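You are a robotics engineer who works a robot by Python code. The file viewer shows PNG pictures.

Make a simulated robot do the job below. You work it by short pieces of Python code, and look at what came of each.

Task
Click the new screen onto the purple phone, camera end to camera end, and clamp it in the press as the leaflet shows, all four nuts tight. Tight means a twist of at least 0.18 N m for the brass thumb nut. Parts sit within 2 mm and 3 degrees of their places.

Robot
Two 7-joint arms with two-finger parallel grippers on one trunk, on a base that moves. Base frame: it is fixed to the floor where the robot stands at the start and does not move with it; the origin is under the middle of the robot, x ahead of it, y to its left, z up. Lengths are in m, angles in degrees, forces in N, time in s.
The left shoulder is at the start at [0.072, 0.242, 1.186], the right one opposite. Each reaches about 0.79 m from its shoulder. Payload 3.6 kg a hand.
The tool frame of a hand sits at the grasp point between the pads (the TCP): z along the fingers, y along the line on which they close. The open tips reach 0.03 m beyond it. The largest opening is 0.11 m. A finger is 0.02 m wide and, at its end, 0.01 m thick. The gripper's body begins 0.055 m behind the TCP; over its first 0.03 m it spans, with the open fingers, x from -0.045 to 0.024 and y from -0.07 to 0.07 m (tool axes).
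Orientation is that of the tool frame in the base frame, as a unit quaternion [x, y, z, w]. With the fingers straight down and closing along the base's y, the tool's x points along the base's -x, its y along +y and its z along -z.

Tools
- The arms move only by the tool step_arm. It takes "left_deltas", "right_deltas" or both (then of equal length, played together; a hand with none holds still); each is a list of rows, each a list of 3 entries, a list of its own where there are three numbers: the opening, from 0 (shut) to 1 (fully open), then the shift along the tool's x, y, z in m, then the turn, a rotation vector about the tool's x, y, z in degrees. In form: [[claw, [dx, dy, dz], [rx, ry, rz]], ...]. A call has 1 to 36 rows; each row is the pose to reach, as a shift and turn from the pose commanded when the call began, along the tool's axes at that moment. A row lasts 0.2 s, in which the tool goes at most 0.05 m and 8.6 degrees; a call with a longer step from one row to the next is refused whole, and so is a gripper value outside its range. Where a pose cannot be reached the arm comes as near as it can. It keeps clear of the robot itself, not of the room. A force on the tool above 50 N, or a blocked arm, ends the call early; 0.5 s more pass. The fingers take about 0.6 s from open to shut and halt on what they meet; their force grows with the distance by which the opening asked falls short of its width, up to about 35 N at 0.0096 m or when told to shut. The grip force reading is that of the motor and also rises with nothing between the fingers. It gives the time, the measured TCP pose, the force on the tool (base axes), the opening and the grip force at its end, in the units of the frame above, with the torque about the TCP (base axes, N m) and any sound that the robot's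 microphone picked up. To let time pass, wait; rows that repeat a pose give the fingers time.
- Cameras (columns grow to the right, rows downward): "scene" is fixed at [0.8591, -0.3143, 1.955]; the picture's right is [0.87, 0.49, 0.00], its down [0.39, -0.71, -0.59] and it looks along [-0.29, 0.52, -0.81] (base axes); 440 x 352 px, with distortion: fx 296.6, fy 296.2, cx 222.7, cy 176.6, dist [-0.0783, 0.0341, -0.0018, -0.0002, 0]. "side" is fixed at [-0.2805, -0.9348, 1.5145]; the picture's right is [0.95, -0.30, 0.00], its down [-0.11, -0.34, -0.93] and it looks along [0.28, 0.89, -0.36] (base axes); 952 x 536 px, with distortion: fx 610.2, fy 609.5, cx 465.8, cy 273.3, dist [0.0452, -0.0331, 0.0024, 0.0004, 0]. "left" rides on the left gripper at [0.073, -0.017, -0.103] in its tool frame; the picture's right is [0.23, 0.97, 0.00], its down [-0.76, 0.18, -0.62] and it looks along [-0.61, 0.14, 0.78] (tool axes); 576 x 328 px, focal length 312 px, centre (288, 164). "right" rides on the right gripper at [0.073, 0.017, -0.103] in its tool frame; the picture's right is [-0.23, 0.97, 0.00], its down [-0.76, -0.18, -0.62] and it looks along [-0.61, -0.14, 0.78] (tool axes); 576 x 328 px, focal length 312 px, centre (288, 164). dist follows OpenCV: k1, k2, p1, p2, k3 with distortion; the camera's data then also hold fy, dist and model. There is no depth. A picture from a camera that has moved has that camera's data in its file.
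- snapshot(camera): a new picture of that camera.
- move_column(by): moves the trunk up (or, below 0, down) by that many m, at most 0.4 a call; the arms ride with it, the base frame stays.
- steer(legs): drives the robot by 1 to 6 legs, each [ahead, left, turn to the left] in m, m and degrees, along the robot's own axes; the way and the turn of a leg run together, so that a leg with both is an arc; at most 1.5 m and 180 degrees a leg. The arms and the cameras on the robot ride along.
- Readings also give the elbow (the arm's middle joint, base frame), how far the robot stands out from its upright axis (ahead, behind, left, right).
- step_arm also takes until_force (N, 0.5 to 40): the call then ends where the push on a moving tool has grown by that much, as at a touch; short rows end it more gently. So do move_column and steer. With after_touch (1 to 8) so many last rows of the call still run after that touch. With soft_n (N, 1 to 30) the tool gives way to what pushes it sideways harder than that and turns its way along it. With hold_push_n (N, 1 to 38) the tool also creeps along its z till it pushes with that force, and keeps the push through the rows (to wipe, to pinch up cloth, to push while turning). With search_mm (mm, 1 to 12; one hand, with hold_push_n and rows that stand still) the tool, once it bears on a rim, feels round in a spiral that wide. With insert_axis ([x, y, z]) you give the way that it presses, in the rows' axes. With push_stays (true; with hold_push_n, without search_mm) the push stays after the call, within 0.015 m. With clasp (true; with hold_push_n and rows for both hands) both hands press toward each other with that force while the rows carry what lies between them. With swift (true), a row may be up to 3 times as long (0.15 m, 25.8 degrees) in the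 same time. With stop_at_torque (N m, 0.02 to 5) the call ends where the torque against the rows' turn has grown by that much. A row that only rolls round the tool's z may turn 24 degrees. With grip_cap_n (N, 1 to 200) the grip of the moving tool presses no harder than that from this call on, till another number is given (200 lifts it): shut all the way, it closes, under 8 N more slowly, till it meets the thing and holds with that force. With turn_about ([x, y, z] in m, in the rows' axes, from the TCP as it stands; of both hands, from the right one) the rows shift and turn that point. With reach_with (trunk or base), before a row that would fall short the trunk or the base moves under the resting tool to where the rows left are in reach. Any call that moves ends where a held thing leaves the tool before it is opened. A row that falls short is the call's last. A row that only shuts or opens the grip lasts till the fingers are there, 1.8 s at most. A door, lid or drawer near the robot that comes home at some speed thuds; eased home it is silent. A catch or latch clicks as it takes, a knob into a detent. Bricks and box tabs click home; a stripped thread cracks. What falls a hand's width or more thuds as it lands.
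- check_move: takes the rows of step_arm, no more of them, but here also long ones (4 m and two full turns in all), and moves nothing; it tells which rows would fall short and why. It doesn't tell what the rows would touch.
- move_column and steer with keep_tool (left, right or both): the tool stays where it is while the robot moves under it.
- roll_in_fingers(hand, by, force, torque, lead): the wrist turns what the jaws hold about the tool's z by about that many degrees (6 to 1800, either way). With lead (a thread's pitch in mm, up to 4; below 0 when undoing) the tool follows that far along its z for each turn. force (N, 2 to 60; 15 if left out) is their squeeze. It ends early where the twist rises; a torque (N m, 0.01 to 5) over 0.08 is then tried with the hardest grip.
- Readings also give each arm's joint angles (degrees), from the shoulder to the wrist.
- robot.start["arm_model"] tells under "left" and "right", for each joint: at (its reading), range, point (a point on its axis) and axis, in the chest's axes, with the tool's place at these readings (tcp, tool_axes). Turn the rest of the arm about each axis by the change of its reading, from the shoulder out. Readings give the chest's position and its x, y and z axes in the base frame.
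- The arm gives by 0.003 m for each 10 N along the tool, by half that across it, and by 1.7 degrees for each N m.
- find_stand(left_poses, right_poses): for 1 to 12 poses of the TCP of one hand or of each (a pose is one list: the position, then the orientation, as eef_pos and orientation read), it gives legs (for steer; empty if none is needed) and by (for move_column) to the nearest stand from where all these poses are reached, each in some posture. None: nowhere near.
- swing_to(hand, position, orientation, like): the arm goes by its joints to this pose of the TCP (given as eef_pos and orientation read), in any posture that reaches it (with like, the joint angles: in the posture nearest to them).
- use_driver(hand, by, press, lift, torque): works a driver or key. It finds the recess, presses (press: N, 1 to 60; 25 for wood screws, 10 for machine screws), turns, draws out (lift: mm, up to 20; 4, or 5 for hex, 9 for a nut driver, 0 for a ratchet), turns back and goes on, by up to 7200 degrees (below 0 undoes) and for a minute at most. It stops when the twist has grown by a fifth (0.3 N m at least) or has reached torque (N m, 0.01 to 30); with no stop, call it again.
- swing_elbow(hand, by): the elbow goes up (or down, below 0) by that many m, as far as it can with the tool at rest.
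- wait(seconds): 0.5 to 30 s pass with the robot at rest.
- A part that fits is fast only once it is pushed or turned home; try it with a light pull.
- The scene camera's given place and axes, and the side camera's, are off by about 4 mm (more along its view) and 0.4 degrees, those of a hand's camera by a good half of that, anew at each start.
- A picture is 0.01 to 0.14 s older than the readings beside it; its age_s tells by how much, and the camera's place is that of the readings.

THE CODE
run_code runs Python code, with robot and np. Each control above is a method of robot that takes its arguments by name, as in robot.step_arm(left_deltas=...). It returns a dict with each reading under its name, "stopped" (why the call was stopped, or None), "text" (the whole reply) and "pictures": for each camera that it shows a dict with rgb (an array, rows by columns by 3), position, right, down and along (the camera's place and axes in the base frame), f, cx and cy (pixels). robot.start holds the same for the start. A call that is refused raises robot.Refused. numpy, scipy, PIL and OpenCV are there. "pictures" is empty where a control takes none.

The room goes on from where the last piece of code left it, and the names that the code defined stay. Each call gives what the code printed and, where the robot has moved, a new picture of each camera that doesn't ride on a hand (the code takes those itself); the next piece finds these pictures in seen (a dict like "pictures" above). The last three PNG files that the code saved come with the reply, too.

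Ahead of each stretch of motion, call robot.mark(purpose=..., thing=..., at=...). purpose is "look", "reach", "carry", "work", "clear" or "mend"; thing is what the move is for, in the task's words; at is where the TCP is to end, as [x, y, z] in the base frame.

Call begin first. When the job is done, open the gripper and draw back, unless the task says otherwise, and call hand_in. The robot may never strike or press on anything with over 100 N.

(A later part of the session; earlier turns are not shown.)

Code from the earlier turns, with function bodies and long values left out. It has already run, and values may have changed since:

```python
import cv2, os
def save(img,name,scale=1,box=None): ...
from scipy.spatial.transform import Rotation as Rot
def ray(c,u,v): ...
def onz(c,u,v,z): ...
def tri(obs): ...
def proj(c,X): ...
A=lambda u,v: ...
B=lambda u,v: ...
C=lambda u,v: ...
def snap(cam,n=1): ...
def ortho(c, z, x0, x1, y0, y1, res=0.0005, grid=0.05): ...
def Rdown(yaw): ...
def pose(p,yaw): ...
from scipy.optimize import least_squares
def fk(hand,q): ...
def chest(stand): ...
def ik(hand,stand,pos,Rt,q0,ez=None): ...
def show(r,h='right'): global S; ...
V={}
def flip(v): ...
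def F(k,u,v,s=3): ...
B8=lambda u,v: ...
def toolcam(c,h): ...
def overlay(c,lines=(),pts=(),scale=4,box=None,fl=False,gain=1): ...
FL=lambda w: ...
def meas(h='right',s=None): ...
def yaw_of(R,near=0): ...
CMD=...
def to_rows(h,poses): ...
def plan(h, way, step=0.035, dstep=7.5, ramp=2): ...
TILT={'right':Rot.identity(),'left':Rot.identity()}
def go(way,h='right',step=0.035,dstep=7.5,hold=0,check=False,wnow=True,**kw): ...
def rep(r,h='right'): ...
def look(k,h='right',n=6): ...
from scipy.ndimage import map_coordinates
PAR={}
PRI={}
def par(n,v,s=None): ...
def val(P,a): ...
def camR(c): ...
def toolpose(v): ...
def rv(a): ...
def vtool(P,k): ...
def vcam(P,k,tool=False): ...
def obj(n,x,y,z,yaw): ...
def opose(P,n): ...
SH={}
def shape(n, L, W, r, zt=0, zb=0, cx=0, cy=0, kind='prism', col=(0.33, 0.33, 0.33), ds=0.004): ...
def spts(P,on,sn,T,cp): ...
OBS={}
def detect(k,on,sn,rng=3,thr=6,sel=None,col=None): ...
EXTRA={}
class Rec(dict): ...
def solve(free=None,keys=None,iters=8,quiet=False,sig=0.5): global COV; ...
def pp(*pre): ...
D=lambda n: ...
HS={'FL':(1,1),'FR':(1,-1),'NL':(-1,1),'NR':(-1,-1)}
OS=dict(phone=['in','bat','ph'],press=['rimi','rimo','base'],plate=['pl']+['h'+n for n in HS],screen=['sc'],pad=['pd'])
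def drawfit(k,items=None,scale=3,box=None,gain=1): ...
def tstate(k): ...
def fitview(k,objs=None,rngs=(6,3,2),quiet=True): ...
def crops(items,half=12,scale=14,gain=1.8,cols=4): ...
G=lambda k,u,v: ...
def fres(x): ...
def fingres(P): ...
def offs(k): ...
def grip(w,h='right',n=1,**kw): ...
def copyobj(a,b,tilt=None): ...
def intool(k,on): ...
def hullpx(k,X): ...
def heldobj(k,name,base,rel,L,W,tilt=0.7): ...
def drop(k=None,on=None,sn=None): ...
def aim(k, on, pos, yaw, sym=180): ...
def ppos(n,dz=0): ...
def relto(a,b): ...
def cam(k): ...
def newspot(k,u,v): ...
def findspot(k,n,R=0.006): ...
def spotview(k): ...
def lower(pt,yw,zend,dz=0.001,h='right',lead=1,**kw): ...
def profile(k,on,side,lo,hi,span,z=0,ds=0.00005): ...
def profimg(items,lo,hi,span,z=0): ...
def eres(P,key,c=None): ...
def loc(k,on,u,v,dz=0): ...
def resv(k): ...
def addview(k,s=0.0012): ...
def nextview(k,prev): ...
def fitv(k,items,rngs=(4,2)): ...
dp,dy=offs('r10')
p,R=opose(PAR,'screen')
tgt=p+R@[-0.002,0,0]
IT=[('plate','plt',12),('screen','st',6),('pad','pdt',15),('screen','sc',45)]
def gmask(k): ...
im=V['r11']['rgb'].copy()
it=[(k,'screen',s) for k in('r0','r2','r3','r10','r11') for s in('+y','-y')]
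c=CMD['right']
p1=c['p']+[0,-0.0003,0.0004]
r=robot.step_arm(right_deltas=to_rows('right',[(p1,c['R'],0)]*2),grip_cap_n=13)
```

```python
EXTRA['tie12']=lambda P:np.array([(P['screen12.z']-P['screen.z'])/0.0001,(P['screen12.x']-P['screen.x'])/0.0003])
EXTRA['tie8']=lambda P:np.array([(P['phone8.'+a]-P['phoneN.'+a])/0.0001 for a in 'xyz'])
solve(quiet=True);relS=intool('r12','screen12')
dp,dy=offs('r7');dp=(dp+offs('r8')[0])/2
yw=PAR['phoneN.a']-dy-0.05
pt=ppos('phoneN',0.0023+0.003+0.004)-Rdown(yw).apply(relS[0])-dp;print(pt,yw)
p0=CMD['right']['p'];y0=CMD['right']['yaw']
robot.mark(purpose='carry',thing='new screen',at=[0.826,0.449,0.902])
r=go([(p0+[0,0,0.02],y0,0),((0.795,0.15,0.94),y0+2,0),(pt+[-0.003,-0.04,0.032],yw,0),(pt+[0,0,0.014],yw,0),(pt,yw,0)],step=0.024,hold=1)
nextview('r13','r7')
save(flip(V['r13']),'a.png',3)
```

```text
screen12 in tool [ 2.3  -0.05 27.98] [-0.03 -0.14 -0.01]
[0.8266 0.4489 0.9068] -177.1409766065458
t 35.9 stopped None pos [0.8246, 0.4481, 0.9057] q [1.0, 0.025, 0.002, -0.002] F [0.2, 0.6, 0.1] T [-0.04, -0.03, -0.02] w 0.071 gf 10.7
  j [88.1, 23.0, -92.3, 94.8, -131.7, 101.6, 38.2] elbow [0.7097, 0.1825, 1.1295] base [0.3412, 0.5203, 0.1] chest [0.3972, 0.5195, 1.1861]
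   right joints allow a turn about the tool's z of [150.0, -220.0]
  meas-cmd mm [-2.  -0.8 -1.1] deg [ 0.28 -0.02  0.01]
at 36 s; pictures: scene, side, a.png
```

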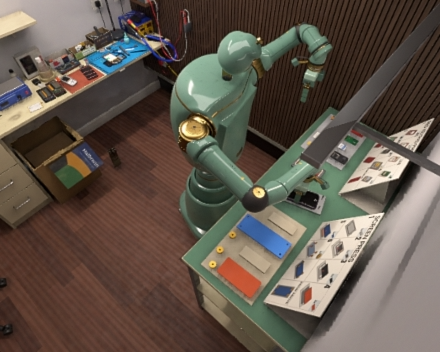

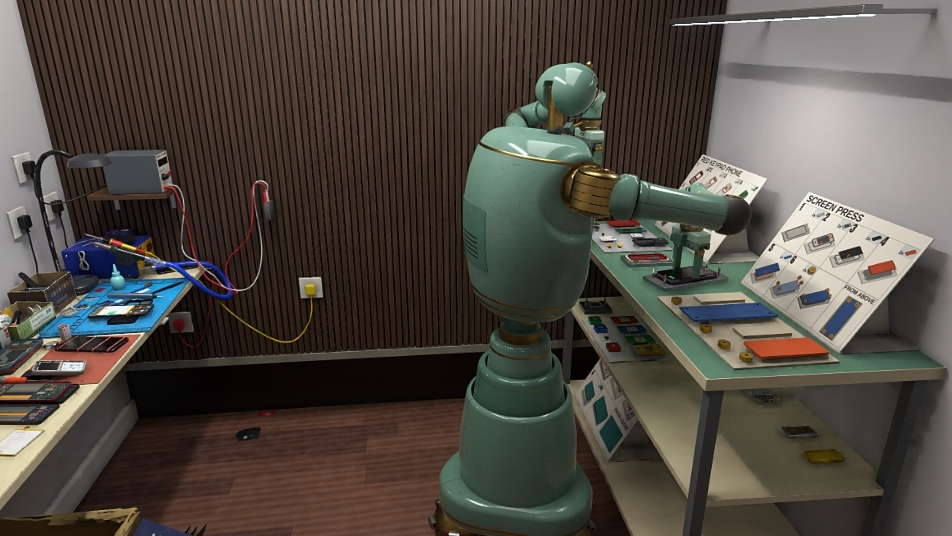

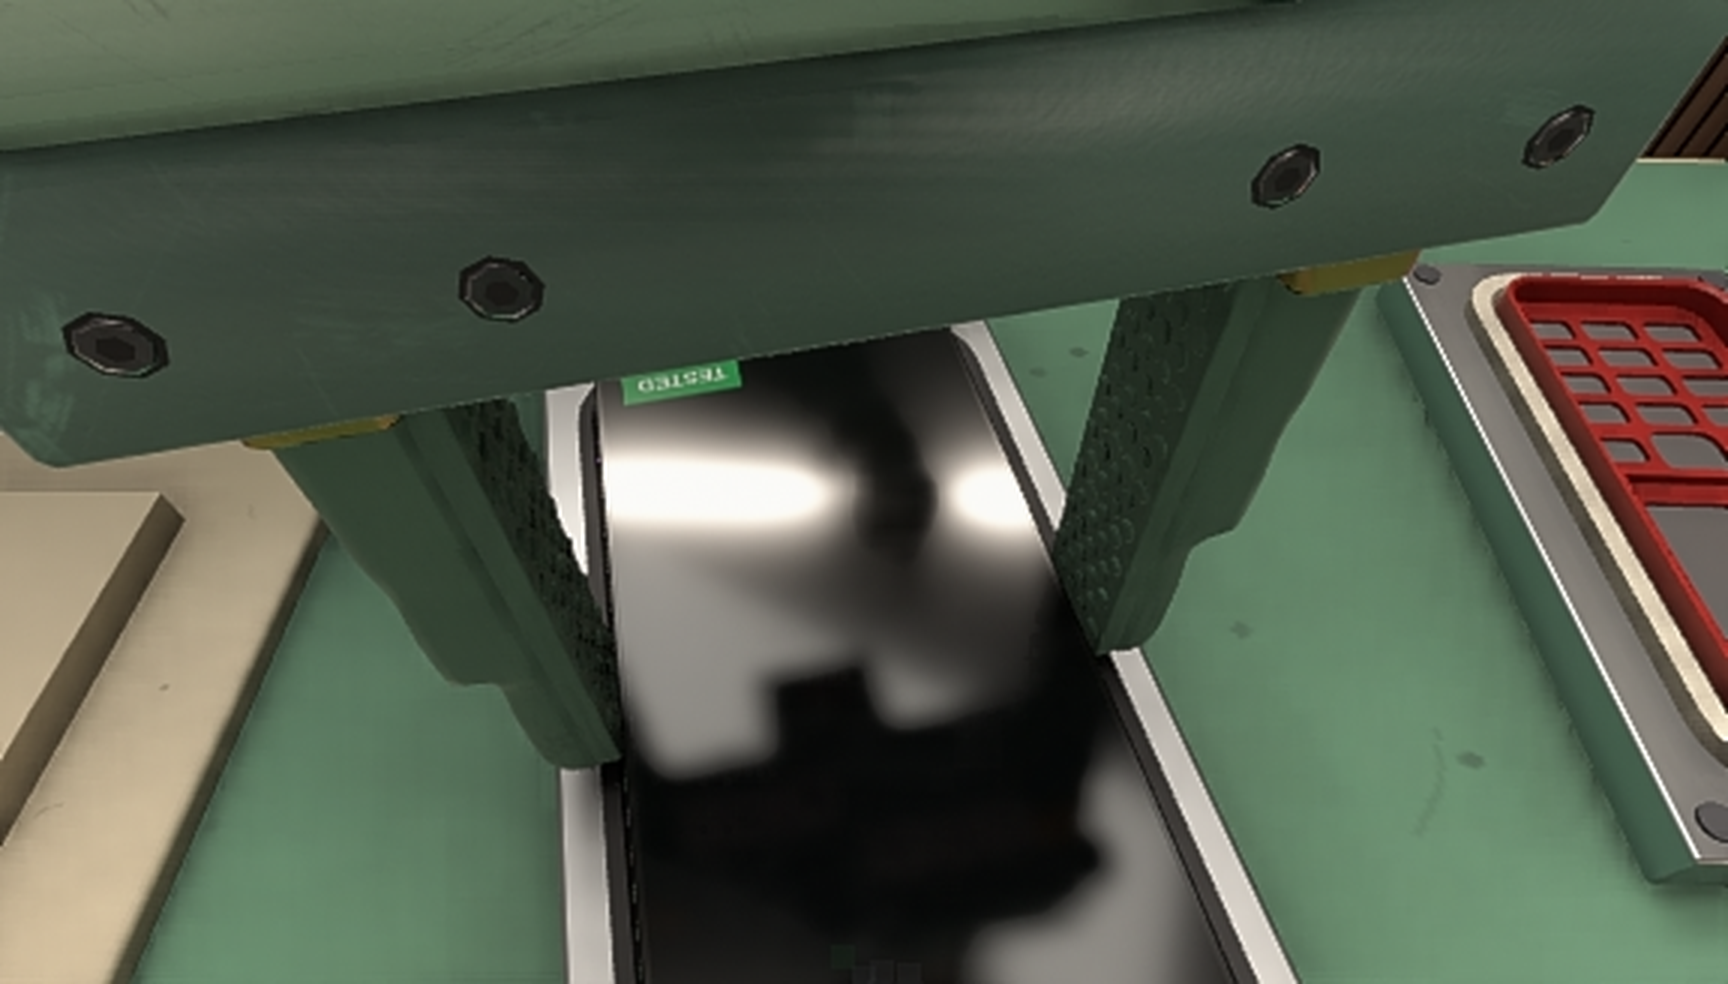

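```python
LM={};LMO={}
def newlm(k,u,v,z,half=8,sz=0.003):
    uv=np.array(F(k,u,v)[1:]);X=onz(cam(k),*uv,z);n='lm%d'%len(LM);LM[n]=dict(k=k,uv=uv,half=half)
    par(n+'.x',X[0]);par(n+'.y',X[1]);par(n+'.z',z,sz);LMO[(k,n)]=uv;return n
def lmX(P,n): return [P[n+'.x'],P[n+'.y'],P[n+'.z']]
def findlm(k,n,srch=5,minc=0.8):
    L=LM[n]
    if L['k']==k: return 1.0
    c0=cam(L['k']);c=cam(k);h=L['half'];g=np.arange(-h,h+1.);A,B=np.meshgrid(g,g);q0=L['uv']+np.stack([A.ravel(),B.ravel()],1)
    cor=np.array([[-h,-h],[h,-h],[h,h],[-h,h]])+L['uv']
    Xc=np.array([onz(c0,*a,PAR[n+'.z']) for a in cor])
    if ((Xc-c['position'])@c['along']).min()<0.03: return
    H=cv2.getPerspectiveTransform(cor.astype(np.float32),proj(c,Xc).astype(np.float32))
    q=cv2.perspectiveTransform(q0[None],H)[0]
    if q.min()<1 or q[:,0].max()>574 or q[:,1].max()>326 or gmask(k)[q[:,1].astype(int),q[:,0].astype(int)].mean()>0.15: return
    def samp(im,q):
        a=np.stack([map_coordinates(im[...,i],[q[:,1],q[:,0]],order=1,mode='nearest') for i in range(3)],1)
        Bm=np.stack([np.ones(len(q)),A.ravel(),B.ravel()],1);a=a-Bm@np.linalg.lstsq(Bm,a,rcond=None)[0];return (a/np.linalg.norm(a)).ravel()
    bl=lambda kk:cv2.GaussianBlur(V[kk]['rgb'].astype(np.float64),(0,0),0.8)
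    t=samp(bl(L['k']),q0);im=bl(k)
    d=max(((i,j) for i in range(-srch,srch+1) for j in range(-srch,srch+1)),key=lambda d:samp(im,q+d)@t)
    s=least_squares(lambda d:samp(im,q+d)-t,np.array(d,float)+0.01);cc=samp(im,q+s.x)@t
    if cc<minc: LMO.pop((k,n),None);return
    LMO[(k,n)]=q[len(q)//2]+s.x;return round(float(cc),2)
def lmview(k,**kw):
    out={n:findlm(k,n,**kw) for n in LM};ns=[n for n in LM if (k,n) in LMO]
    def f(P):
        e=((proj(vcam(P,k),np.array([lmX(P,n) for n in ns]))-np.array([LMO[(k,n)] for n in ns]))/0.2).ravel()
        return np.sign(e)*np.sqrt(4*np.log1p(e*e/4))
    if ns: EXTRA['lm'+k]=f
    return {n:o for n,o in out.items() if o}
for a in [(1240,629,.852,7),(1470,760,.852,7),(1078,352,.852,5),(1038,372,.852,4),(1430,780,.852,12),(163,687,.854,5),(160,495,.866,5),(178,518,.854,5),(50,808,.854,7),
   (1618,358,.866,9),(1580,385,.866,8),(1655,415,.866,9),(1625,450,.866,8),(1690,385,.866,8),(1665,510,.866,9),(1427,274,.862,5),(1697,858,.862,6)]: newlm('r13',*a)
def heldfix(k,name,base,rel,L,W):
    # a held thing that keeps its place in the tool
    p,R=vtool(PAR,k);po=p+R@rel[0];Ro=R@rel[1];a=np.degrees(np.arctan2(Ro[1,0],Ro[0,0]))
    obj(name,*po,a);OS[name]=OS[base];t=Rot.from_matrix(rv([0,0,a]).T@Ro).as_rotvec(degrees=True);par(name+'.tx',t[0],0.3);par(name+'.ty',t[1],0.3)
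    V[k]['occ']=[hullpx(k,np.array([(a*(L/2+.0015),b*(W/2+.0015),z) for a in(1,-1) for b in(1,-1) for z in(0,-0.003)])@Ro.T+po)]
heldfix('r13','screen13','screen',relS,.157,.0713)
fitv('r13',[('press','rimo',20),('press','base',10)])
for k in('r13','r7','r8','r9','r6'): print(k,lmview(k))
solve(quiet=True)
for k in('r13','r7','r8','r9','r6'): lmview(k,srch=1)
solve(quiet=True)
for k in('r13','r7','r8','r9','r6'): print(k,(EXTRA['lm'+k](PAR)*0.2).round(1))
relS=intool('r12','screen12');heldfix('r13','screen13','screen',relS,.157,.0713);tstate('r13');pp('r13.','r8.');relto('screen13','phoneN');relto('phoneN','press')
detect('r13','screen13','st',3);print(eres(PAR,('r13','screen13','st')).round(2),eres(PAR,('r12','screen12','st')).round(2));drop('r13','screen13')
```

```text
press/rimo:39,0.06 press/base:31,0.06
r13 tool [825.2 447.9 907.1] yaw -177.11 tilt [ 0.14 -0.26  0.  ] | minus cmd [-1.5 -1.   0.3] [ 0.19 -0.06  0.03]
r13 {'lm0': 1.0, 'lm1': 1.0, 'lm2': 1.0, 'lm3': 1.0, 'lm4': 1.0, 'lm5': 1.0, 'lm6': 1.0, 'lm7': 1.0, 'lm8': 1.0, 'lm9': 1.0, 'lm10': 1.0, 'lm11': 1.0, 'lm12': 1.0, 'lm13': 1.0, 'lm14': 1.0, 'lm15': 1.0, 'lm16': 1.0}
r7 {'lm0': 0.97, 'lm1': 0.99, 'lm2': 0.99, 'lm3': 0.99, 'lm4': 0.98, 'lm5': 0.95, 'lm8': 0.98, 'lm9': 1.0, 'lm10': 0.99, 'lm11': 0.99, 'lm12': 0.99, 'lm13': 0.99, 'lm14': 0.99, 'lm16': 1.0}
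r8 {'lm0': 0.97, 'lm1': 0.99, 'lm3': 0.99, 'lm4': 0.98, 'lm5': 0.98, 'lm9': 0.99, 'lm10': 0.99, 'lm11': 1.0, 'lm12': 0.99, 'lm14': 0.98}
r9 {'lm0': 0.99, 'lm1': 1.0, 'lm2': 0.99, 'lm3': 0.99, 'lm4': 0.97, 'lm5': 0.94, 'lm8': 0.98, 'lm9': 0.97, 'lm10': 0.91, 'lm11': 0.95, 'lm12': 0.89, 'lm13': 0.96, 'lm14': 0.94, 'lm16': 0.95}
r6 {'lm0': 0.99, 'lm1': 0.99, 'lm4': 0.97, 'lm8': 0.98, 'lm10': 0.96, 'lm15': 0.92}
r13 [-0.4 -1.4 -0.3 -1.5 -0.1  0.   0.1  0.2 -0.8 -1.4 -0.8 -1.4 -0.  -0.  -0.  -0.  -0.2 -1.2 -0.  -0.  -0.   0.1  0.1  0.   0.1  0.1 -0.  -0.   0.  -0.   0.1
 -0.1 -0.1 -1.3]
r7 [ 0.6 -1.4  0.9 -1.5  0.  -0.1 -0.  -0.1  0.2 -1.4  0.  -1.4  0.1 -1.2 -0.  -0.1 -0.1  0.1 -0.1 -0.   0.   0.  -0.  -0.   0.   0.1  0.  -1.3]
r8 [-0.1 -1.4 -0.3 -1.5 -0.2 -0.1 -0.8 -1.4  0.5 -1.4  0.1 -1.2 -0.1  0.   0.1  0.1 -0.1 -0.1  0.   0.   0.1  0.1]
r9 [ 0.2 -1.3  1.  -1.4  0.1  0.   0.1 -0.   0.9 -1.4 -0.1 -1.2  0.2  0.1 -0.5 -0.2  0.1  0.1 -0.2 -0.1  0.1  0.  -0.4 -0.2  0.4 -1.2]
r6 [-1.  -1.3 -1.1 -1.4 -1.1 -1.4  0.3 -0.1 -0.1  0.1]
screen12 in tool [ 2.4  -0.03 25.75] [-0.03 -0.14  0.  ]
r13 tool [824.7 447.9 907.2] yaw -177.12 tilt [ 0.19 -0.25  0.  ] | minus cmd [-1.9 -1.1  0.4] [ 0.24 -0.05  0.02]
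r13. x=-0.41(0.27) rx=0.05(0.04) y=0.78(0.21) ry=0.02(0.06) z=0.62(0.21) rz=-0.03(0.04)
r8. x=-0.32(0.25) rx=0.01(0.04) y=0.91(0.21) ry=0.00(0.06) z=-0.14(0.20) rz=0.00(0.04)
screen13 rel phoneN [0.72 0.54 9.24] yaw 0.05 normal deg [0.12 0.15]
phoneN rel press [ 0.11 -0.28  5.49] yaw -0.17 normal deg [ 0. -0.]
Traceback (most recent call last):
  File "code34", line 48, in <module>
    detect('r13','screen13','st',3);print(eres(PAR,('r13','screen13','st')).round(2),eres(PAR,('r12','screen12','st')).round(2));drop('r13','screen13')
                                          ~~~~^^^^^^^^^^^^^^^^^^^^^^^^^^^^^
  File "code26", line 4, in eres
    o=OBS[key];c=c or vcam(P,key[0]);X,_=spts(P,key[1],key[2],o[:,:4],c['position'])
      ~~~^^^^^
KeyError: ('r13', 'screen13', 'st')
at 36 s; pictures: none, as the robot has not moved
```

```python
def solve(free=None,keys=None,iters=8,quiet=True,sig=0.5):
    global COV
    keys=list(OBS) if keys is None else keys
    fs=[(lambda P,k=k:eres(P,k)/sig,1.0) for k in keys]+[(f,2.0 if n.startswith('lm') else 0) for n,f in EXTRA.items()]
    deps=[]
    for f,_ in fs:
        R_=Rec(PAR);R_.used=set();f(R_);deps.append([n for n in R_.used if (free is None or free(n))])
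    names=sorted(set(sum(deps,[])));ix={n:i for i,n in enumerate(names)}
    for it in range(iters):
        H=np.zeros((len(names),)*2);g=np.zeros(len(names))
        for (f,rob),d in zip(fs,deps):
            if not d: continue
            r0=np.atleast_1d(f(PAR));J=np.zeros((len(r0),len(d)))
            for j,n in enumerate(d):
                v=PAR[n];PAR[n]=v+1e-7;J[:,j]=(f(PAR)-r0)/1e-7;PAR[n]=v
            w=1/(1+(r0/rob)**2)*(abs(J).max(1)<1e5) if rob else np.ones(len(r0))
            ii=[ix[n] for n in d];H[np.ix_(ii,ii)]+=J.T@(J*w[:,None]);g[ii]+=J.T@(w*r0)
        for n in names:
            v,s=PRI[n];s=s or 0.03;H[ix[n],ix[n]]+=1/s**2;g[ix[n]]+=(PAR[n]-v)/s**2
        dx=-np.linalg.solve(H,g)
        for n in names: PAR[n]+=dx[ix[n]]
        if not quiet: print(it,-dx@g)
        if -dx@g<0.02: break
    C=np.linalg.inv(H);COV.update({n:np.sqrt(C[ix[n],ix[n]]) for n in names})
def lmview(k,**kw):
    out={n:findlm(k,n,**kw) for n in LM};ns=[n for n in LM if (k,n) in LMO]
    if ns: EXTRA['lm'+k]=lambda P:((proj(vcam(P,k),np.array([lmX(P,n) for n in ns]))-np.array([LMO[(k,n)] for n in ns]))/0.2).ravel()
    return {n:o for n,o in out.items() if o}
for k in('r13','r7','r8','r9','r6'): lmview(k,srch=3)
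solve(iters=15,quiet=False)
for k in('r13','r7','r8','r9','r6'): print(k,(EXTRA['lm'+k](PAR)*0.2).round(1))
pp('right','g.','tab.','press.','screen.','r12.','r11.','r10.')
relS=intool('r12','screen12');heldfix('r13','screen13','screen',relS,.157,.0713);tstate('r13');pp('r13.','r8.');relto('screen13','phoneN');relto('phoneN','press')
def stick(k,on):
    occ=V[k].pop('occ',[]);detect(k,on,'st',3);print(k,eres(PAR,(k,on,'st')).round(2));V[k]['occ']=occ
stick('r13','screen13');drop('r13','screen13');stick('r12','screen12')
```

```text
0 226.3551299468004
1 141.12701032467953
2 63.61037549636421
3 2.5230127058511913
4 0.1795651613705789
5 0.02337223777403105
6 0.0036168307237546857
r13 [-0.1 -0.1 -0.1 -0.1 -0.1  0.   0.1  0.2 -0.  -0.1  0.1 -0.1 -0.  -0.  -0.  -0.  -0.2  0.2 -0.  -0.  -0.1  0.1  0.1  0.   0.1  0.1 -0.  -0.  -0.  -0.1  0.1
 -0.1  0.   0.1]
r7 [ 0.1  0.   0.   0.   0.  -0.   0.  -0.   0.  -0.  -0.   0.1  0.1 -0.2 -0.  -0.1 -0.1  0.1 -0.  -0.   0.   0.  -0.  -0.   0.   0.1 -0.  -0. ]
r8 [ 0.  -0.   0.   0.  -0.2 -0.  -0.  -0.  -0.1  0.1  0.1 -0.2 -0.1  0.   0.1  0.1 -0.1 -0.1  0.   0.   0.2  0.1]
r9 [-0.   0.   0.   0.1  0.1 -0.   0.  -0.1  0.1  0.   0.1 -0.2 -0.   0.2  0.2  0.1 -0.8 -0.2  0.2  0.1 -0.2 -0.1  0.1  0.  -0.4 -0.2 -0.  -0.1]
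r6 [-0.   0.   0.   0.  -0.   0.1  0.3 -0.1 -0.1  0.1]
right mx=-2.90(0.34) mrx=0.02(0.04) my=-0.93(0.18) mry=-0.00(0.06) mz=0.80(0.68) mrz=0.03(0.07) f=2.28(1.59) k1=-1.45(0.85)
g. x=9.67(0.13) o=0.69(0.17) z=29.02(0.67)
tab. z=851.42(0.73)
press. x=827.78(0.23) y=448.95(0.21) z=864.87(0.64) a=3.00(0.08)
screen. x=787.54(0.38) y=98.93(0.38) z=869.54(0.68) a=-9.45(0.09)
r12. x=0.59(0.43) rx=0.06(0.05) y=1.52(0.41) ry=-0.00(0.06) z=1.48(0.25) rz=-0.05(0.06)
r11. x=1.12(0.43) rx=0.05(0.05) y=1.03(0.41) ry=0.02(0.06) z=1.64(0.25) rz=-0.07(0.05)
r10. x=0.22(0.44) rx=0.07(0.05) y=0.37(0.40) ry=0.03(0.06) z=1.71(0.24) rz=0.00(0.04)
screen12 in tool [ 2.31 -0.05 27.51] [-0.03 -0.14 -0.  ]
r13 tool [824.7 447.8 907.1] yaw -177.13 tilt [ 0.2  -0.27  0.  ] | minus cmd [-1.9 -1.1  0.3] [ 0.25 -0.07  0.01]
r13. x=-0.39(0.24) rx=0.05(0.04) y=0.74(0.21) ry=0.00(0.05) z=0.56(0.20) rz=-0.05(0.03)
r8. x=-0.23(0.24) rx=0.04(0.04) y=0.88(0.21) ry=0.01(0.06) z=-0.26(0.20) rz=0.01(0.03)
screen13 rel phoneN [0.77 0.56 9.26] yaw 0.03 normal deg [0.14 0.15]
phoneN rel press [ 0.11 -0.28  5.48] yaw -0.16 normal deg [ 0. -0.]
r13 [0.1 0.1 0.2 0.3 0.2 0.2 0.3 0.2 0.1 0.1 0.2 0.1 0.2 0.2 0.1 0.1 0.2 0.1 0.3 0.4 0.2]
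r12 [ 0.1  0.  -0.1  0.  -0.1 -0.1 -0.1  0.   0.   0.   0.   0.   0.   0.  -0.1  0.   0.1  0.1  0.1  0.1  0. ]
at 36 s; pictures: none, as the robot has not moved
```

```python
pt,yw=aim('r13','screen13',ppos('phoneN',0.0068),PAR['phoneN.a']);print(pt-CMD['right']['p'],yw)
TILT['right']=Rot.from_rotvec([-0.13,-0.13,0],degrees=True)
r=go([(pt,yw,0)],step=0.004,hold=1)
def atpress(k,prev,name,base,rel,L,W,tgt):
    nextview(k,prev);heldfix(k,name,base,rel,L,W)
    for rng in(4,2):
        detect(k,'press','rimo',rng,thr=20);detect(k,'press','base',rng,thr=10);lmview(k,srch=rng);solve(iters=5)
    resv(k);print('lm',len(EXTRA['lm'+k](PAR))//2,np.median(abs(EXTRA['lm'+k](PAR)*0.2)).round(2));heldfix(k,name,base,rel,L,W);tstate(k);relto(name,tgt)
atpress('r14','r13','screen14','screen',relS,.157,.0713,'phoneN');stick('r14','screen14');drop('r14','screen14')
save(overlay(cam('r14'),scale=5,box=(120,0,420,220),fl=True,gain=1.6),'a.png')
```

```text
[ 0.0007  0.0006 -0.0025] -177.1715055089629
t 36.6 stopped None pos [0.8258, 0.4491, 0.9029] q [1.0, 0.025, 0.001, -0.002] F [1.6, 0.1, -0.3] T [0.01, -0.01, -0.02] w 0.071 gf 11.1
  j [87.8, 22.8, -92.4, 94.4, -131.8, 101.3, 38.1] elbow [0.7144, 0.1823, 1.1268] base [0.3412, 0.5203, 0.1] chest [0.3972, 0.5195, 1.1861]
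   right joints allow a turn about the tool's z of [150.0, -220.0]
  meas-cmd mm [-1.6 -0.4 -1.4] deg [0.36 0.02 0.04]
press/rimo:36,0.07 press/base:29,0.08
lm 13 0.05
r14 tool [825.7 448.1 904.3] yaw -177.12 tilt [ 0.2  -0.23  0.  ] | minus cmd [-1.7 -1.4 -0. ] [ 0.33 -0.1   0.05]
screen14 rel phoneN [-0.16  0.31  6.45] yaw 0.03 normal deg [0.1  0.16]
r14 [0.1 0.1 0.3 0.3 0.2 0.3 0.2 0.2 0.3 0.2 0.2 0.2 0.2 0.1 0.1 0.2 0.1 0.2 0.3 0.3 0.2]
at 37 s; pictures: scene, side, a.png
```

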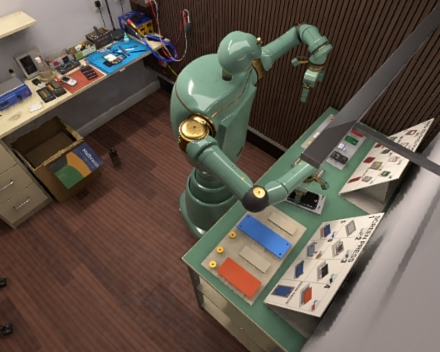

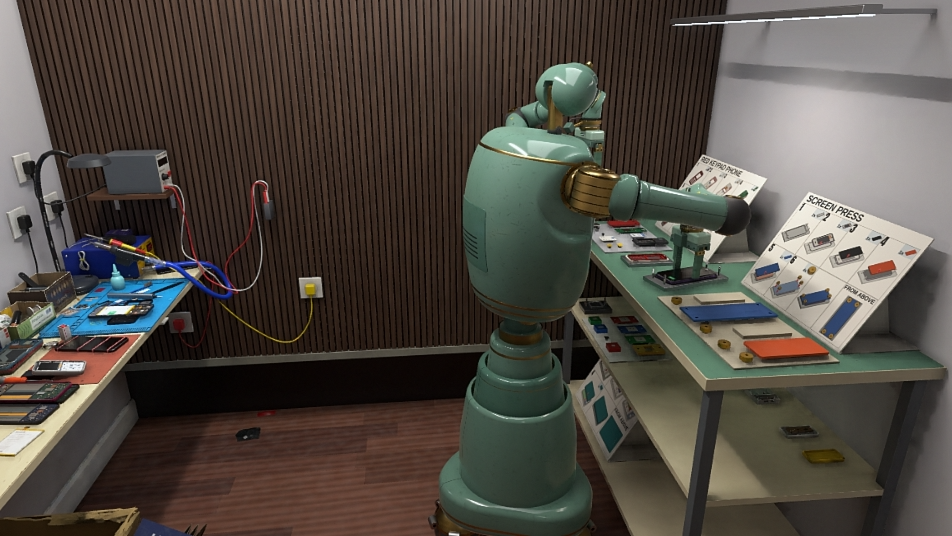

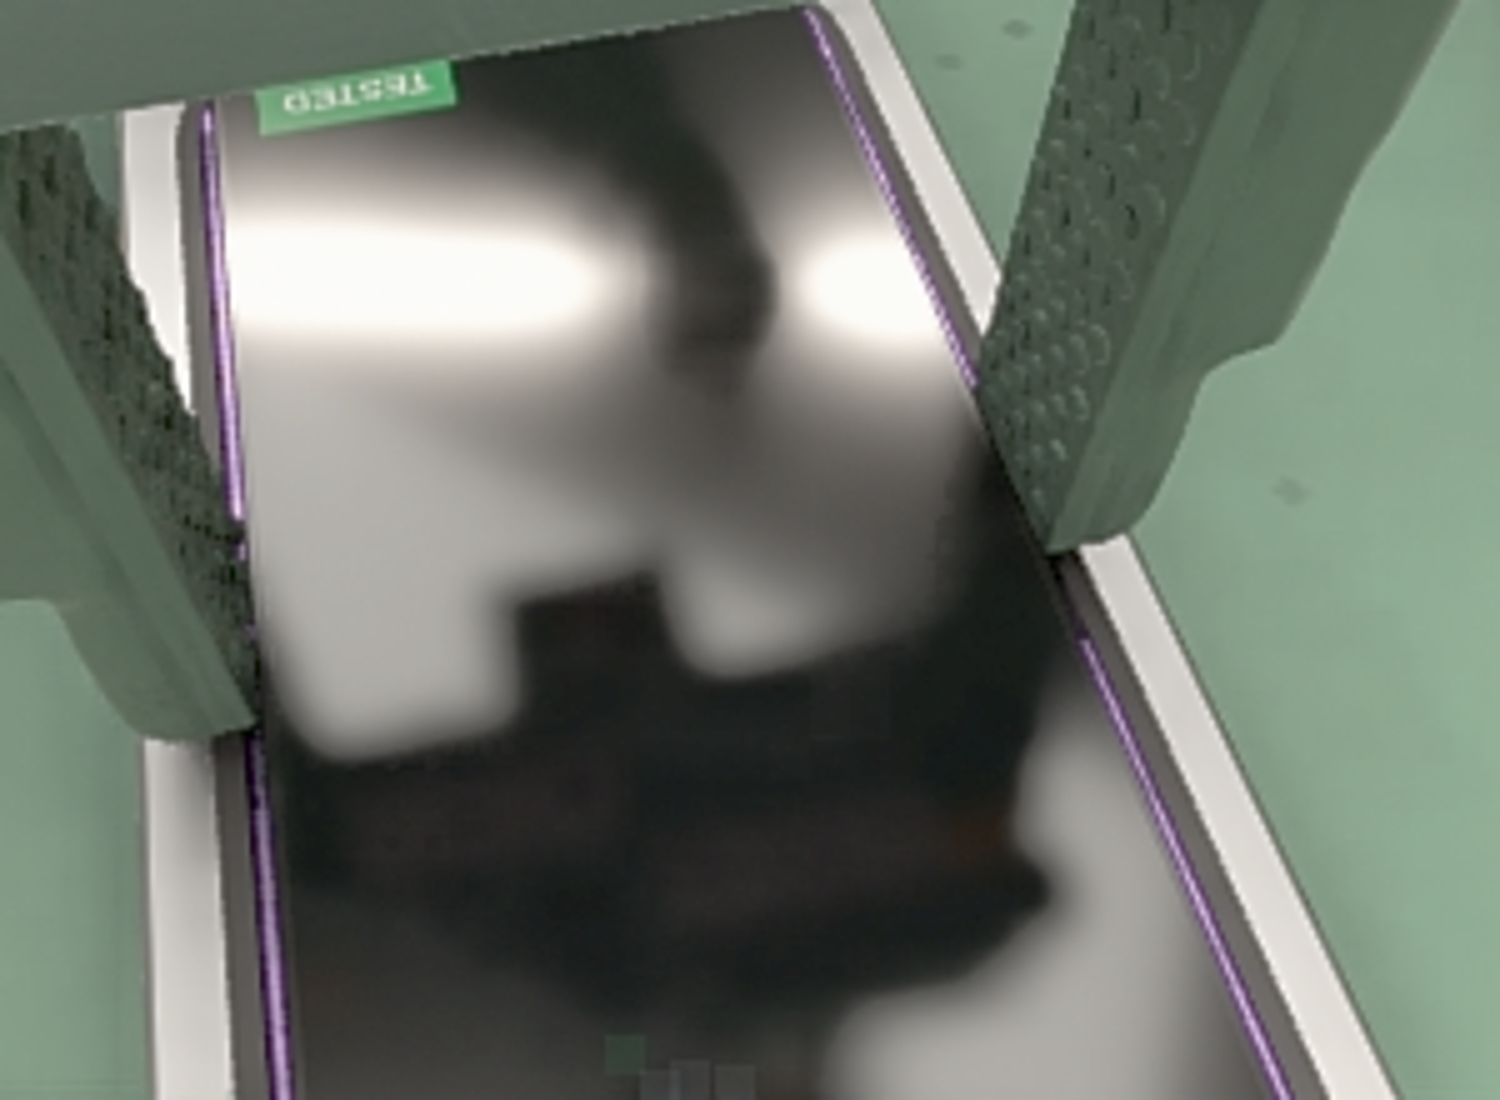

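```python
pt,yw=aim('r14','screen14',ppos('phoneN',0.003),PAR['phoneN.a']);print(pt-CMD['right']['p'],yw)
z14=CMD['right']['p'][2]
r=lower(pt,yw,pt[2]-0.002,dz=0.0005,lead=1,until_force=4)
atpress('r15','r14','screen15','screen',relS,.157,.0713,'phoneN');stick('r15','screen15');drop('r15','screen15')
save(overlay(cam('r15'),scale=5,box=(120,0,420,220),fl=True,gain=1.6),'a.png')
```

```text
[-0.0002  0.0003 -0.0034] -177.19769840036687
t 39.0 stopped stopped in row 10 (right hand): the force on the tool changed by as much as was asked; the commanded pose now lies on the row's line, as far along as the tool got pos [0.8251, 0.4496, 0.9013] q [1.0, 0.025, -0.001, 0.0] F [-1.3, 0.3, 1.7] T [0.0, 0.02, -0.01] w 0.071 gf 10.0
  j [87.6, 22.5, -92.6, 93.9, -131.9, 101.2, 38.1] elbow [0.7094, 0.1837, 1.1251] base [0.3412, 0.5203, 0.1] chest [0.397, 0.5195, 1.1861]
   right joints allow a turn about the tool's z of [150.0, -220.0]
   stopped in row 10 (right hand) the force on the tool changed by as much as was asked; the commanded pose now lies on the row's line, as far along as the tool got
  meas-cmd mm [-2.1 -0.2  2.4] deg [0.13 0.24 0.06]
press/rimo:35,0.08 press/base:28,0.07
lm 12 0.03
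r15 tool [826.  449.  902.2] yaw -177.10 tilt [ 0.   -0.08 -0.  ] | minus cmd [-1.2 -0.8  3.4] [0.13 0.05 0.1 ]
screen15 rel phoneN [-0.49 -0.46  4.38] yaw 0.06 normal deg [-0.06 -0.03]
r15 [0.1 0.1 0.2 0.4 0.3 0.2 0.3 0.3 0.2 0.2 0.2 0.1 0.1 0.1 0.1 0.1 0.2 0.1 0.2 0.3 0.1]
at 39 s; pictures: scene, side, a.png
```

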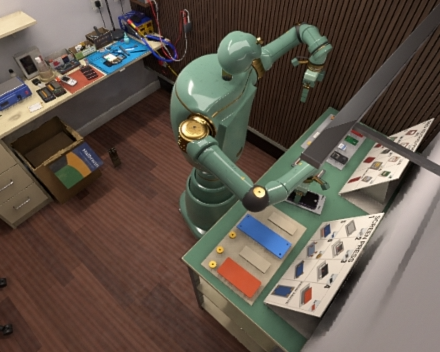

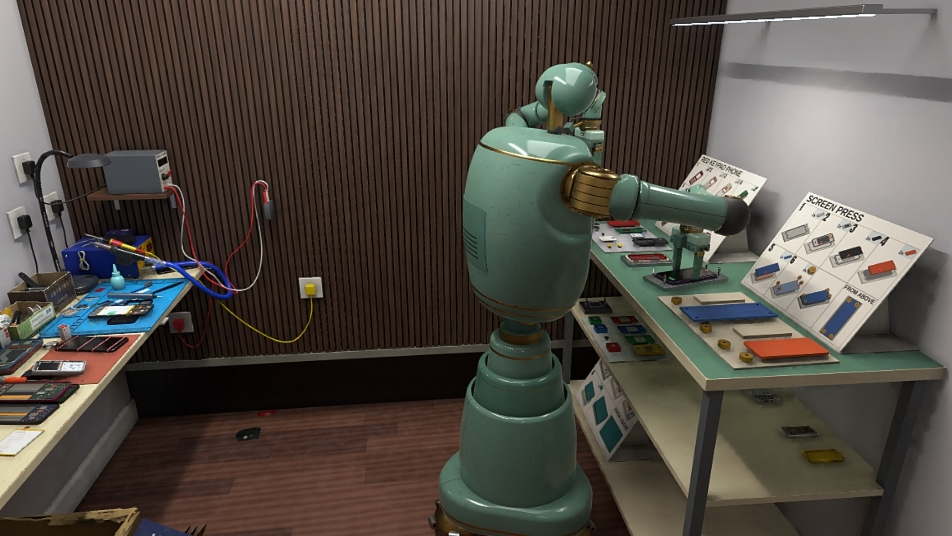

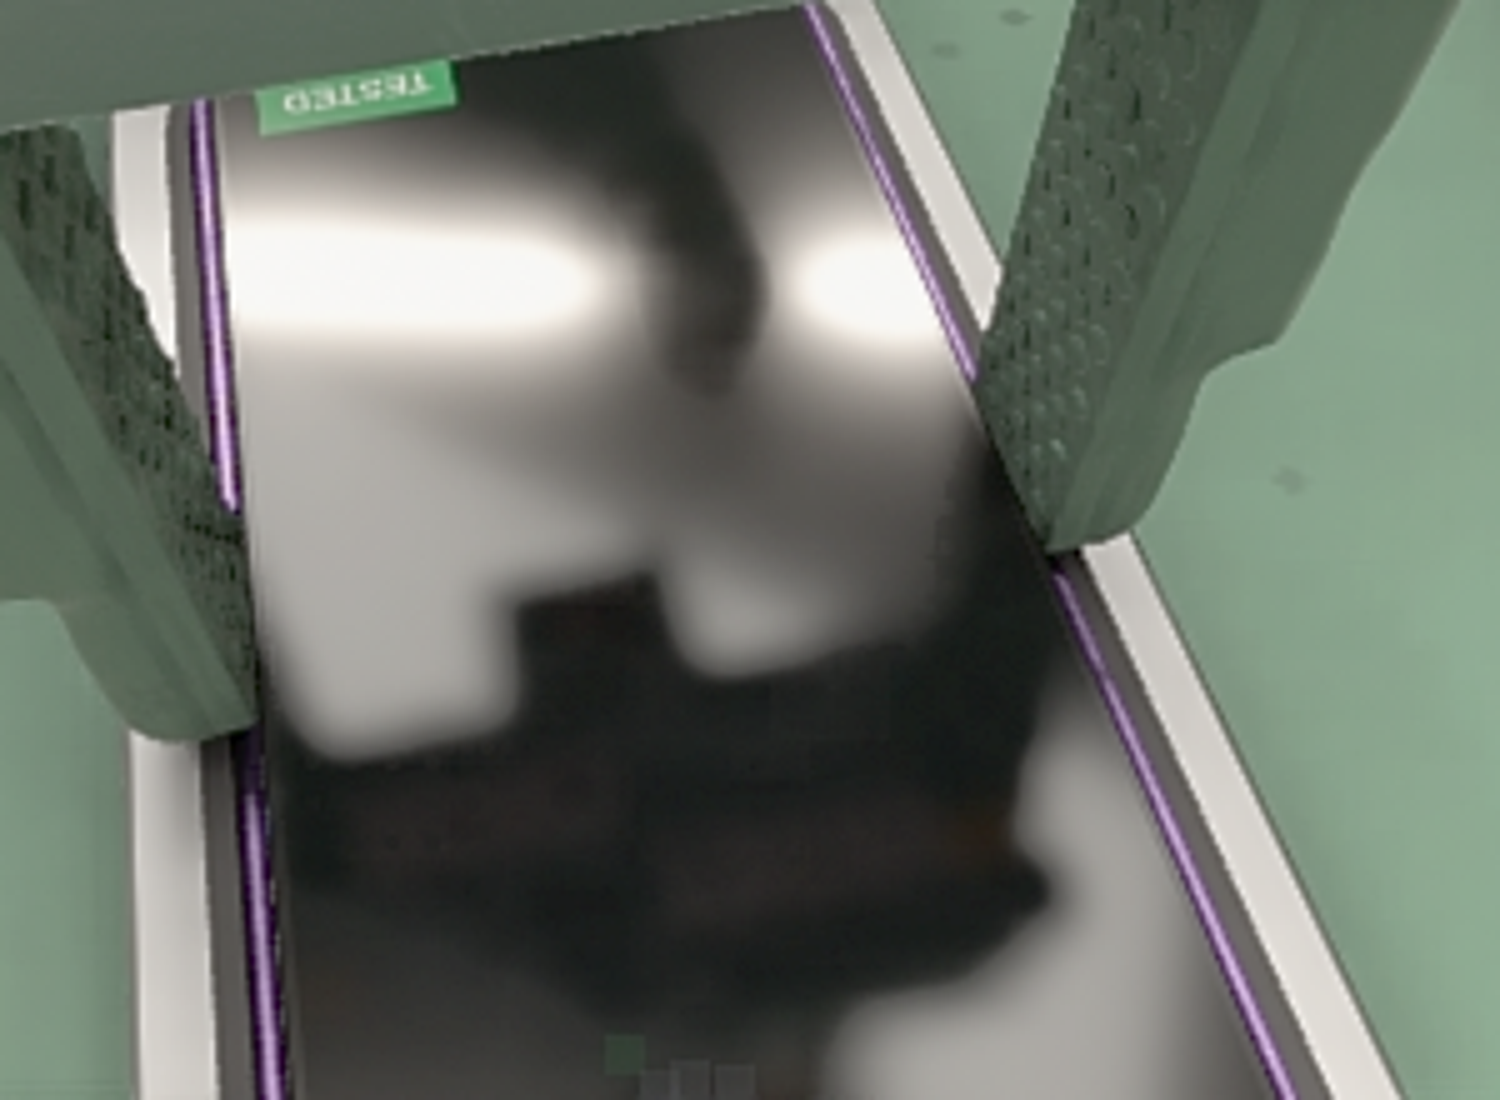

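```python
for k in('r14','r15'):
    for s in('+y','-y'):
        pr,sl=profile(k,'phoneN',s,0.033,0.043,0.06,0.0025);q=pr[:,2]-pr[:,1];x=33+np.arange(len(q))*0.05;q=q-np.median(q[-40:-30]);hm=q>q.max()/2
        print(k,s,round(sl,2),x[hm][0].round(2),x[hm][-1].round(2))
for k,on in(('r8','phone8'),('r9','phoneN')):
    for s in('+y','-y'):
        pr,sl=profile(k,on,s,0.033,0.043,0.06,0.0025);q=pr[:,2]-pr[:,1];x=33+np.arange(len(q))*0.05;q=q-np.median(q[-40:-30]);hm=q>q.max()/2
        print(k,s,round(sl,2),x[hm][0].round(2),x[hm][-1].round(2))
it=[(k,'phoneN',s) for s in('+y','-y') for k in('r8','r14','r15') ]
save(profimg(it,0.031,0.043,0.06,0.0025),'a.png')
```

```text
r14 +y 0.17 36.4 37.95
r14 -y 0.41 36.45 38.1
r15 +y 0.18 35.95 37.55
r15 -y 0.4 36.6 38.3
r8 +y 0.19 35.5 37.95
r8 -y 0.41 34.85 37.85
r9 +y 0.06 35.65 38.15
r9 -y 0.35 35.05 38.15
at 39 s; pictures: a.png
```

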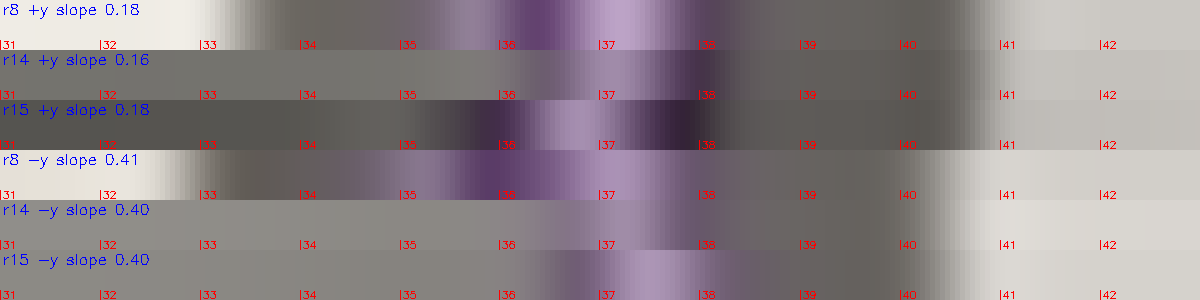

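```python
CMD['right']['p'][2]=0.9018
robot.mark(purpose='work',thing='new screen',at=[0.828,0.449,0.902])
r=grip(0.077)
c=CMD['right'];p1=c['p']+[0.002,0,0.009]
r=robot.step_arm(right_deltas=to_rows('right',[(c['p']+[0.0005,0,0.005],c['R'],0.077),(p1,c['R'],0.077),(p1,c['R'],0.036)]));c['p']=p1;c['w']=0.036;rep(r)
nextview('r16','r15');copyobj('screen15','screenA',0.5)
for rng in(4,2):
    detect('r16','press','rimo',rng,thr=20);detect('r16','press','base',rng,thr=10);lmview('r16',srch=rng);solve(iters=5)
resv('r16');tstate('r16')
save(overlay(cam('r16'),scale=5,box=(120,0,420,220),fl=True,gain=1.6),'a.png')
it=[(k,'phoneN',s) for s in('+y','-y') for k in('r8','r15','r16') ]
save(profimg(it,0.031,0.043,0.06,0.0025),'b.png')
```

```text
t 39.7 stopped None pos [0.8251, 0.4493, 0.9012] q [1.0, 0.025, -0.001, 0.0] F [-0.2, -0.4, -0.2] T [0.02, 0.01, -0.02] w 0.0773 gf 0.1
  j [87.6, 22.5, -92.6, 94.0, -131.9, 101.2, 38.1] elbow [0.714, 0.1856, 1.1257] base [0.3412, 0.5203, 0.1] chest [0.3972, 0.5195, 1.1861]
   left_mean force [-0.09, -0.11, 0.1]
   right_mean force [-0.25, 0.22, 0.67]
   right joints allow a turn about the tool's z of [150.0, -220.0]
  meas-cmd mm [-2.1 -0.5 -0.6] deg [0.13 0.24 0.06]
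t 43.2 stopped None pos [0.827, 0.4488, 0.9104] q [1.0, 0.025, -0.002, 0.0] F [-0.1, -0.1, -0.7] T [0.0, 0.02, 0.01] w 0.038 gf 0.1
  j [88.7, 22.4, -92.4, 93.7, -131.0, 102.1, 37.3] elbow [0.7114, 0.1842, 1.1366] base [0.3412, 0.5203, 0.1] chest [0.3972, 0.5195, 1.1861]
   right joints allow a turn about the tool's z of [150.0, -220.0]
  meas-cmd mm [-2.2 -1.  -0.4] deg [0.12 0.36 0.06]
press/rimo:26,0.09 press/base:27,0.03
r16 tool [827.8 448.7 911. ] yaw -177.09 tilt [-0.02  0.15  0.  ] | minus cmd [-1.4 -1.1  0.2] [0.11 0.28 0.11]
at 43 s; pictures: scene, side, a.png, b.png
```

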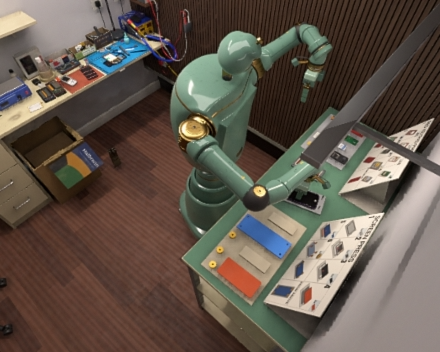

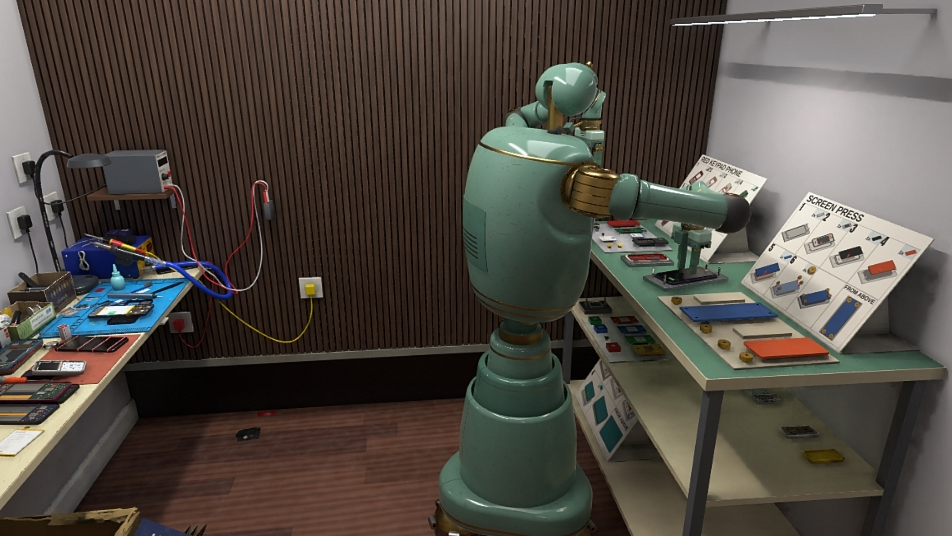

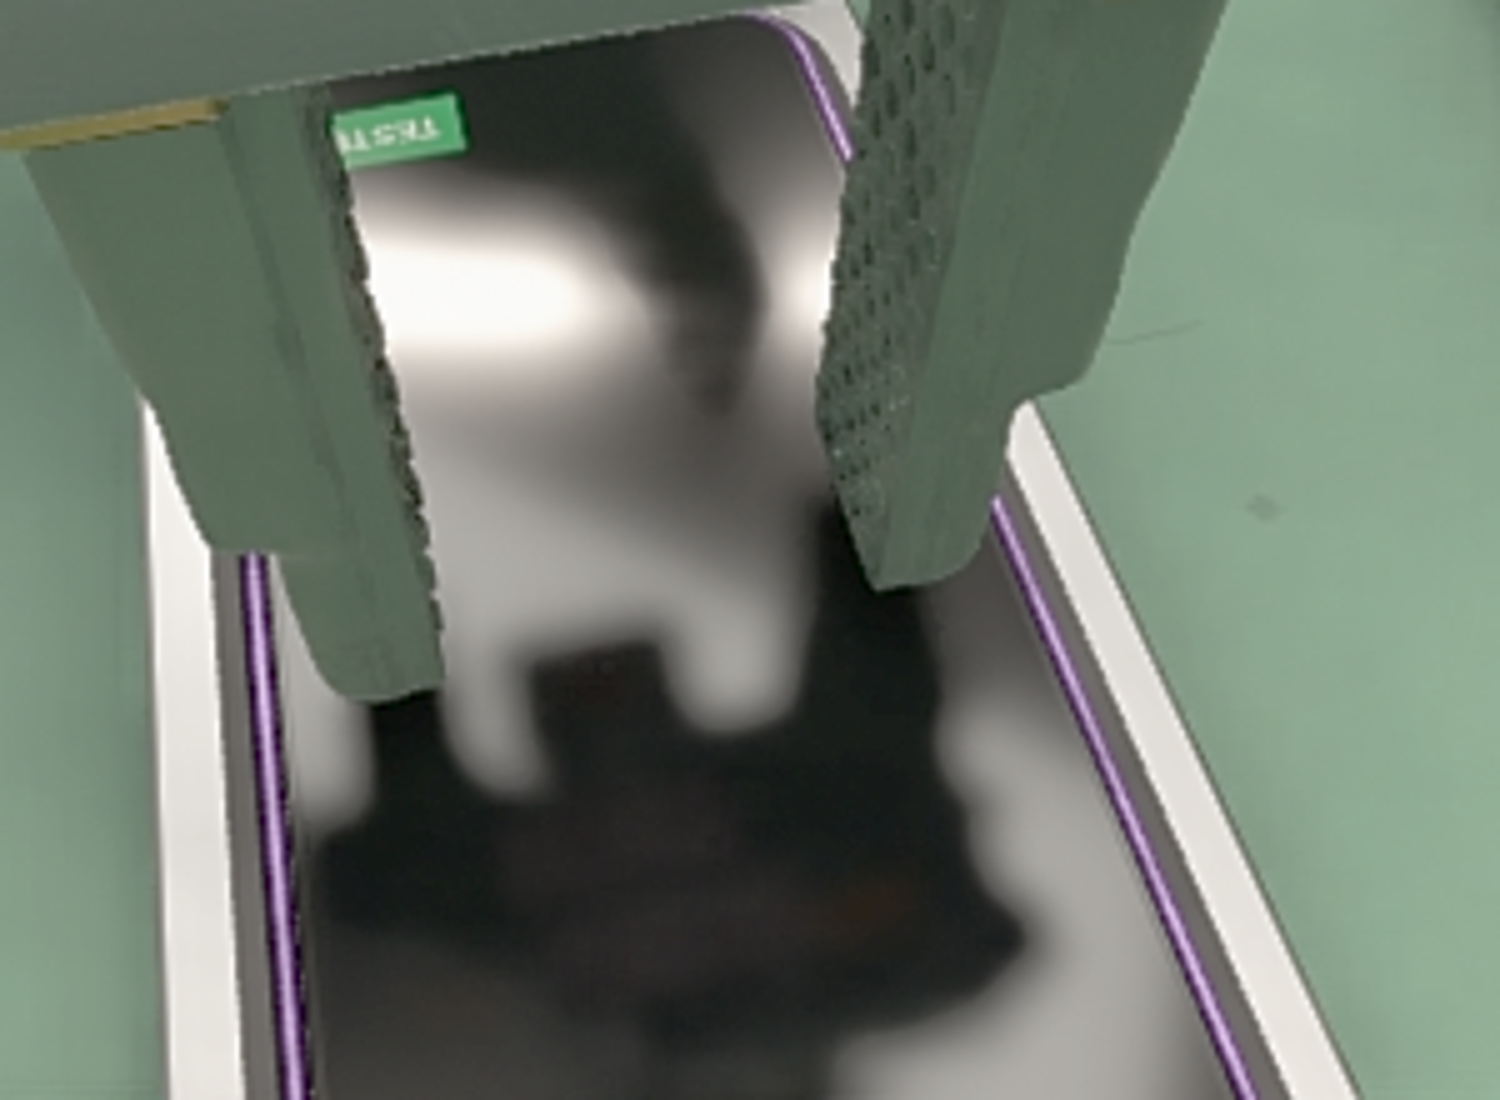

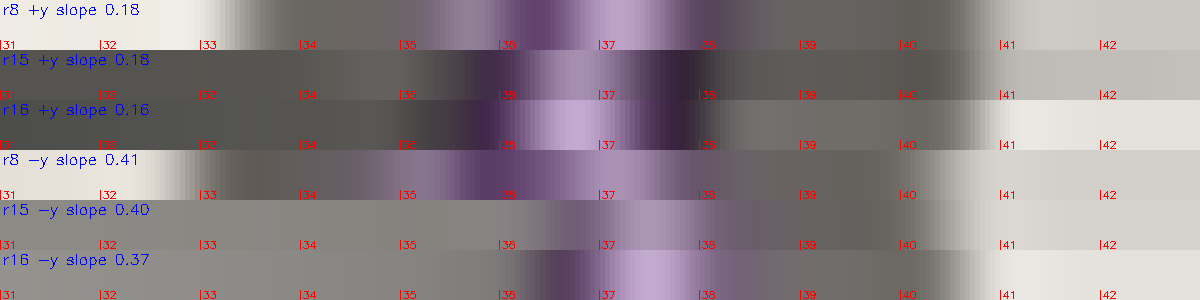

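```python
def stickz(k,on):
    # height of the sticker if the screen has kept its x, y
    for rng in(4,2):
        detect(k,on,'st',rng,thr=25);solve(free=lambda n:n==on+'.z',keys=[(k,on,'st')])
    e=eres(PAR,(k,on,'st'));drop(k,on);print(k,'sticker n',len(e),'res',np.median(abs(e)).round(2));relto(on,'phoneN')
stickz('r16','screenA')
c=CMD['right']
zs=[0.9075,0.9055]+list(np.arange(0.9045,0.894,-0.0007))
r=robot.step_arm(right_deltas=to_rows('right',[((c['p'][0],c['p'][1],z),c['R'],0.036) for z in zs]),until_force=18,grip_cap_n=200);rep(r);print([l for l in r['text'].split('\n') if not l.startswith(('left','right_','chest'))])
```

```text
r16 sticker n 20 res 0.21
screenA rel phoneN [-0.51 -0.5   4.07] yaw 0.05 normal deg [ 0. -0.]
t 46.8 stopped None pos [0.8264, 0.4489, 0.9028] q [1.0, 0.025, -0.001, 0.0] F [-1.6, -2.9, 17.0] T [-0.08, 0.03, -0.03] w 0.0351 gf 0.0
  j [87.7, 22.2, -92.7, 93.1, -131.5, 101.1, 37.5] elbow [0.7116, 0.1839, 1.1312] base [0.3412, 0.5202, 0.1] chest [0.3952, 0.5196, 1.1886]
   right joints allow a turn about the tool's z of [150.0, -220.0]
   heard snap
  meas-cmd mm [-2.8 -0.9 -8. ] deg [0.13 0.24 0.06]
['t: 46.8', "right joints allow a turn about the tool's z of: [150.0, -220.0]", 'trunk travel left (down, up): [-0.301, 0.462]', 'robot x, y, heading: [0.3412, 0.5202, 0.1]', 'stands out: [0.585, 0.326, 0.587, 0.394]', 'heard: snap']
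at 47 s; pictures: scene, side
```

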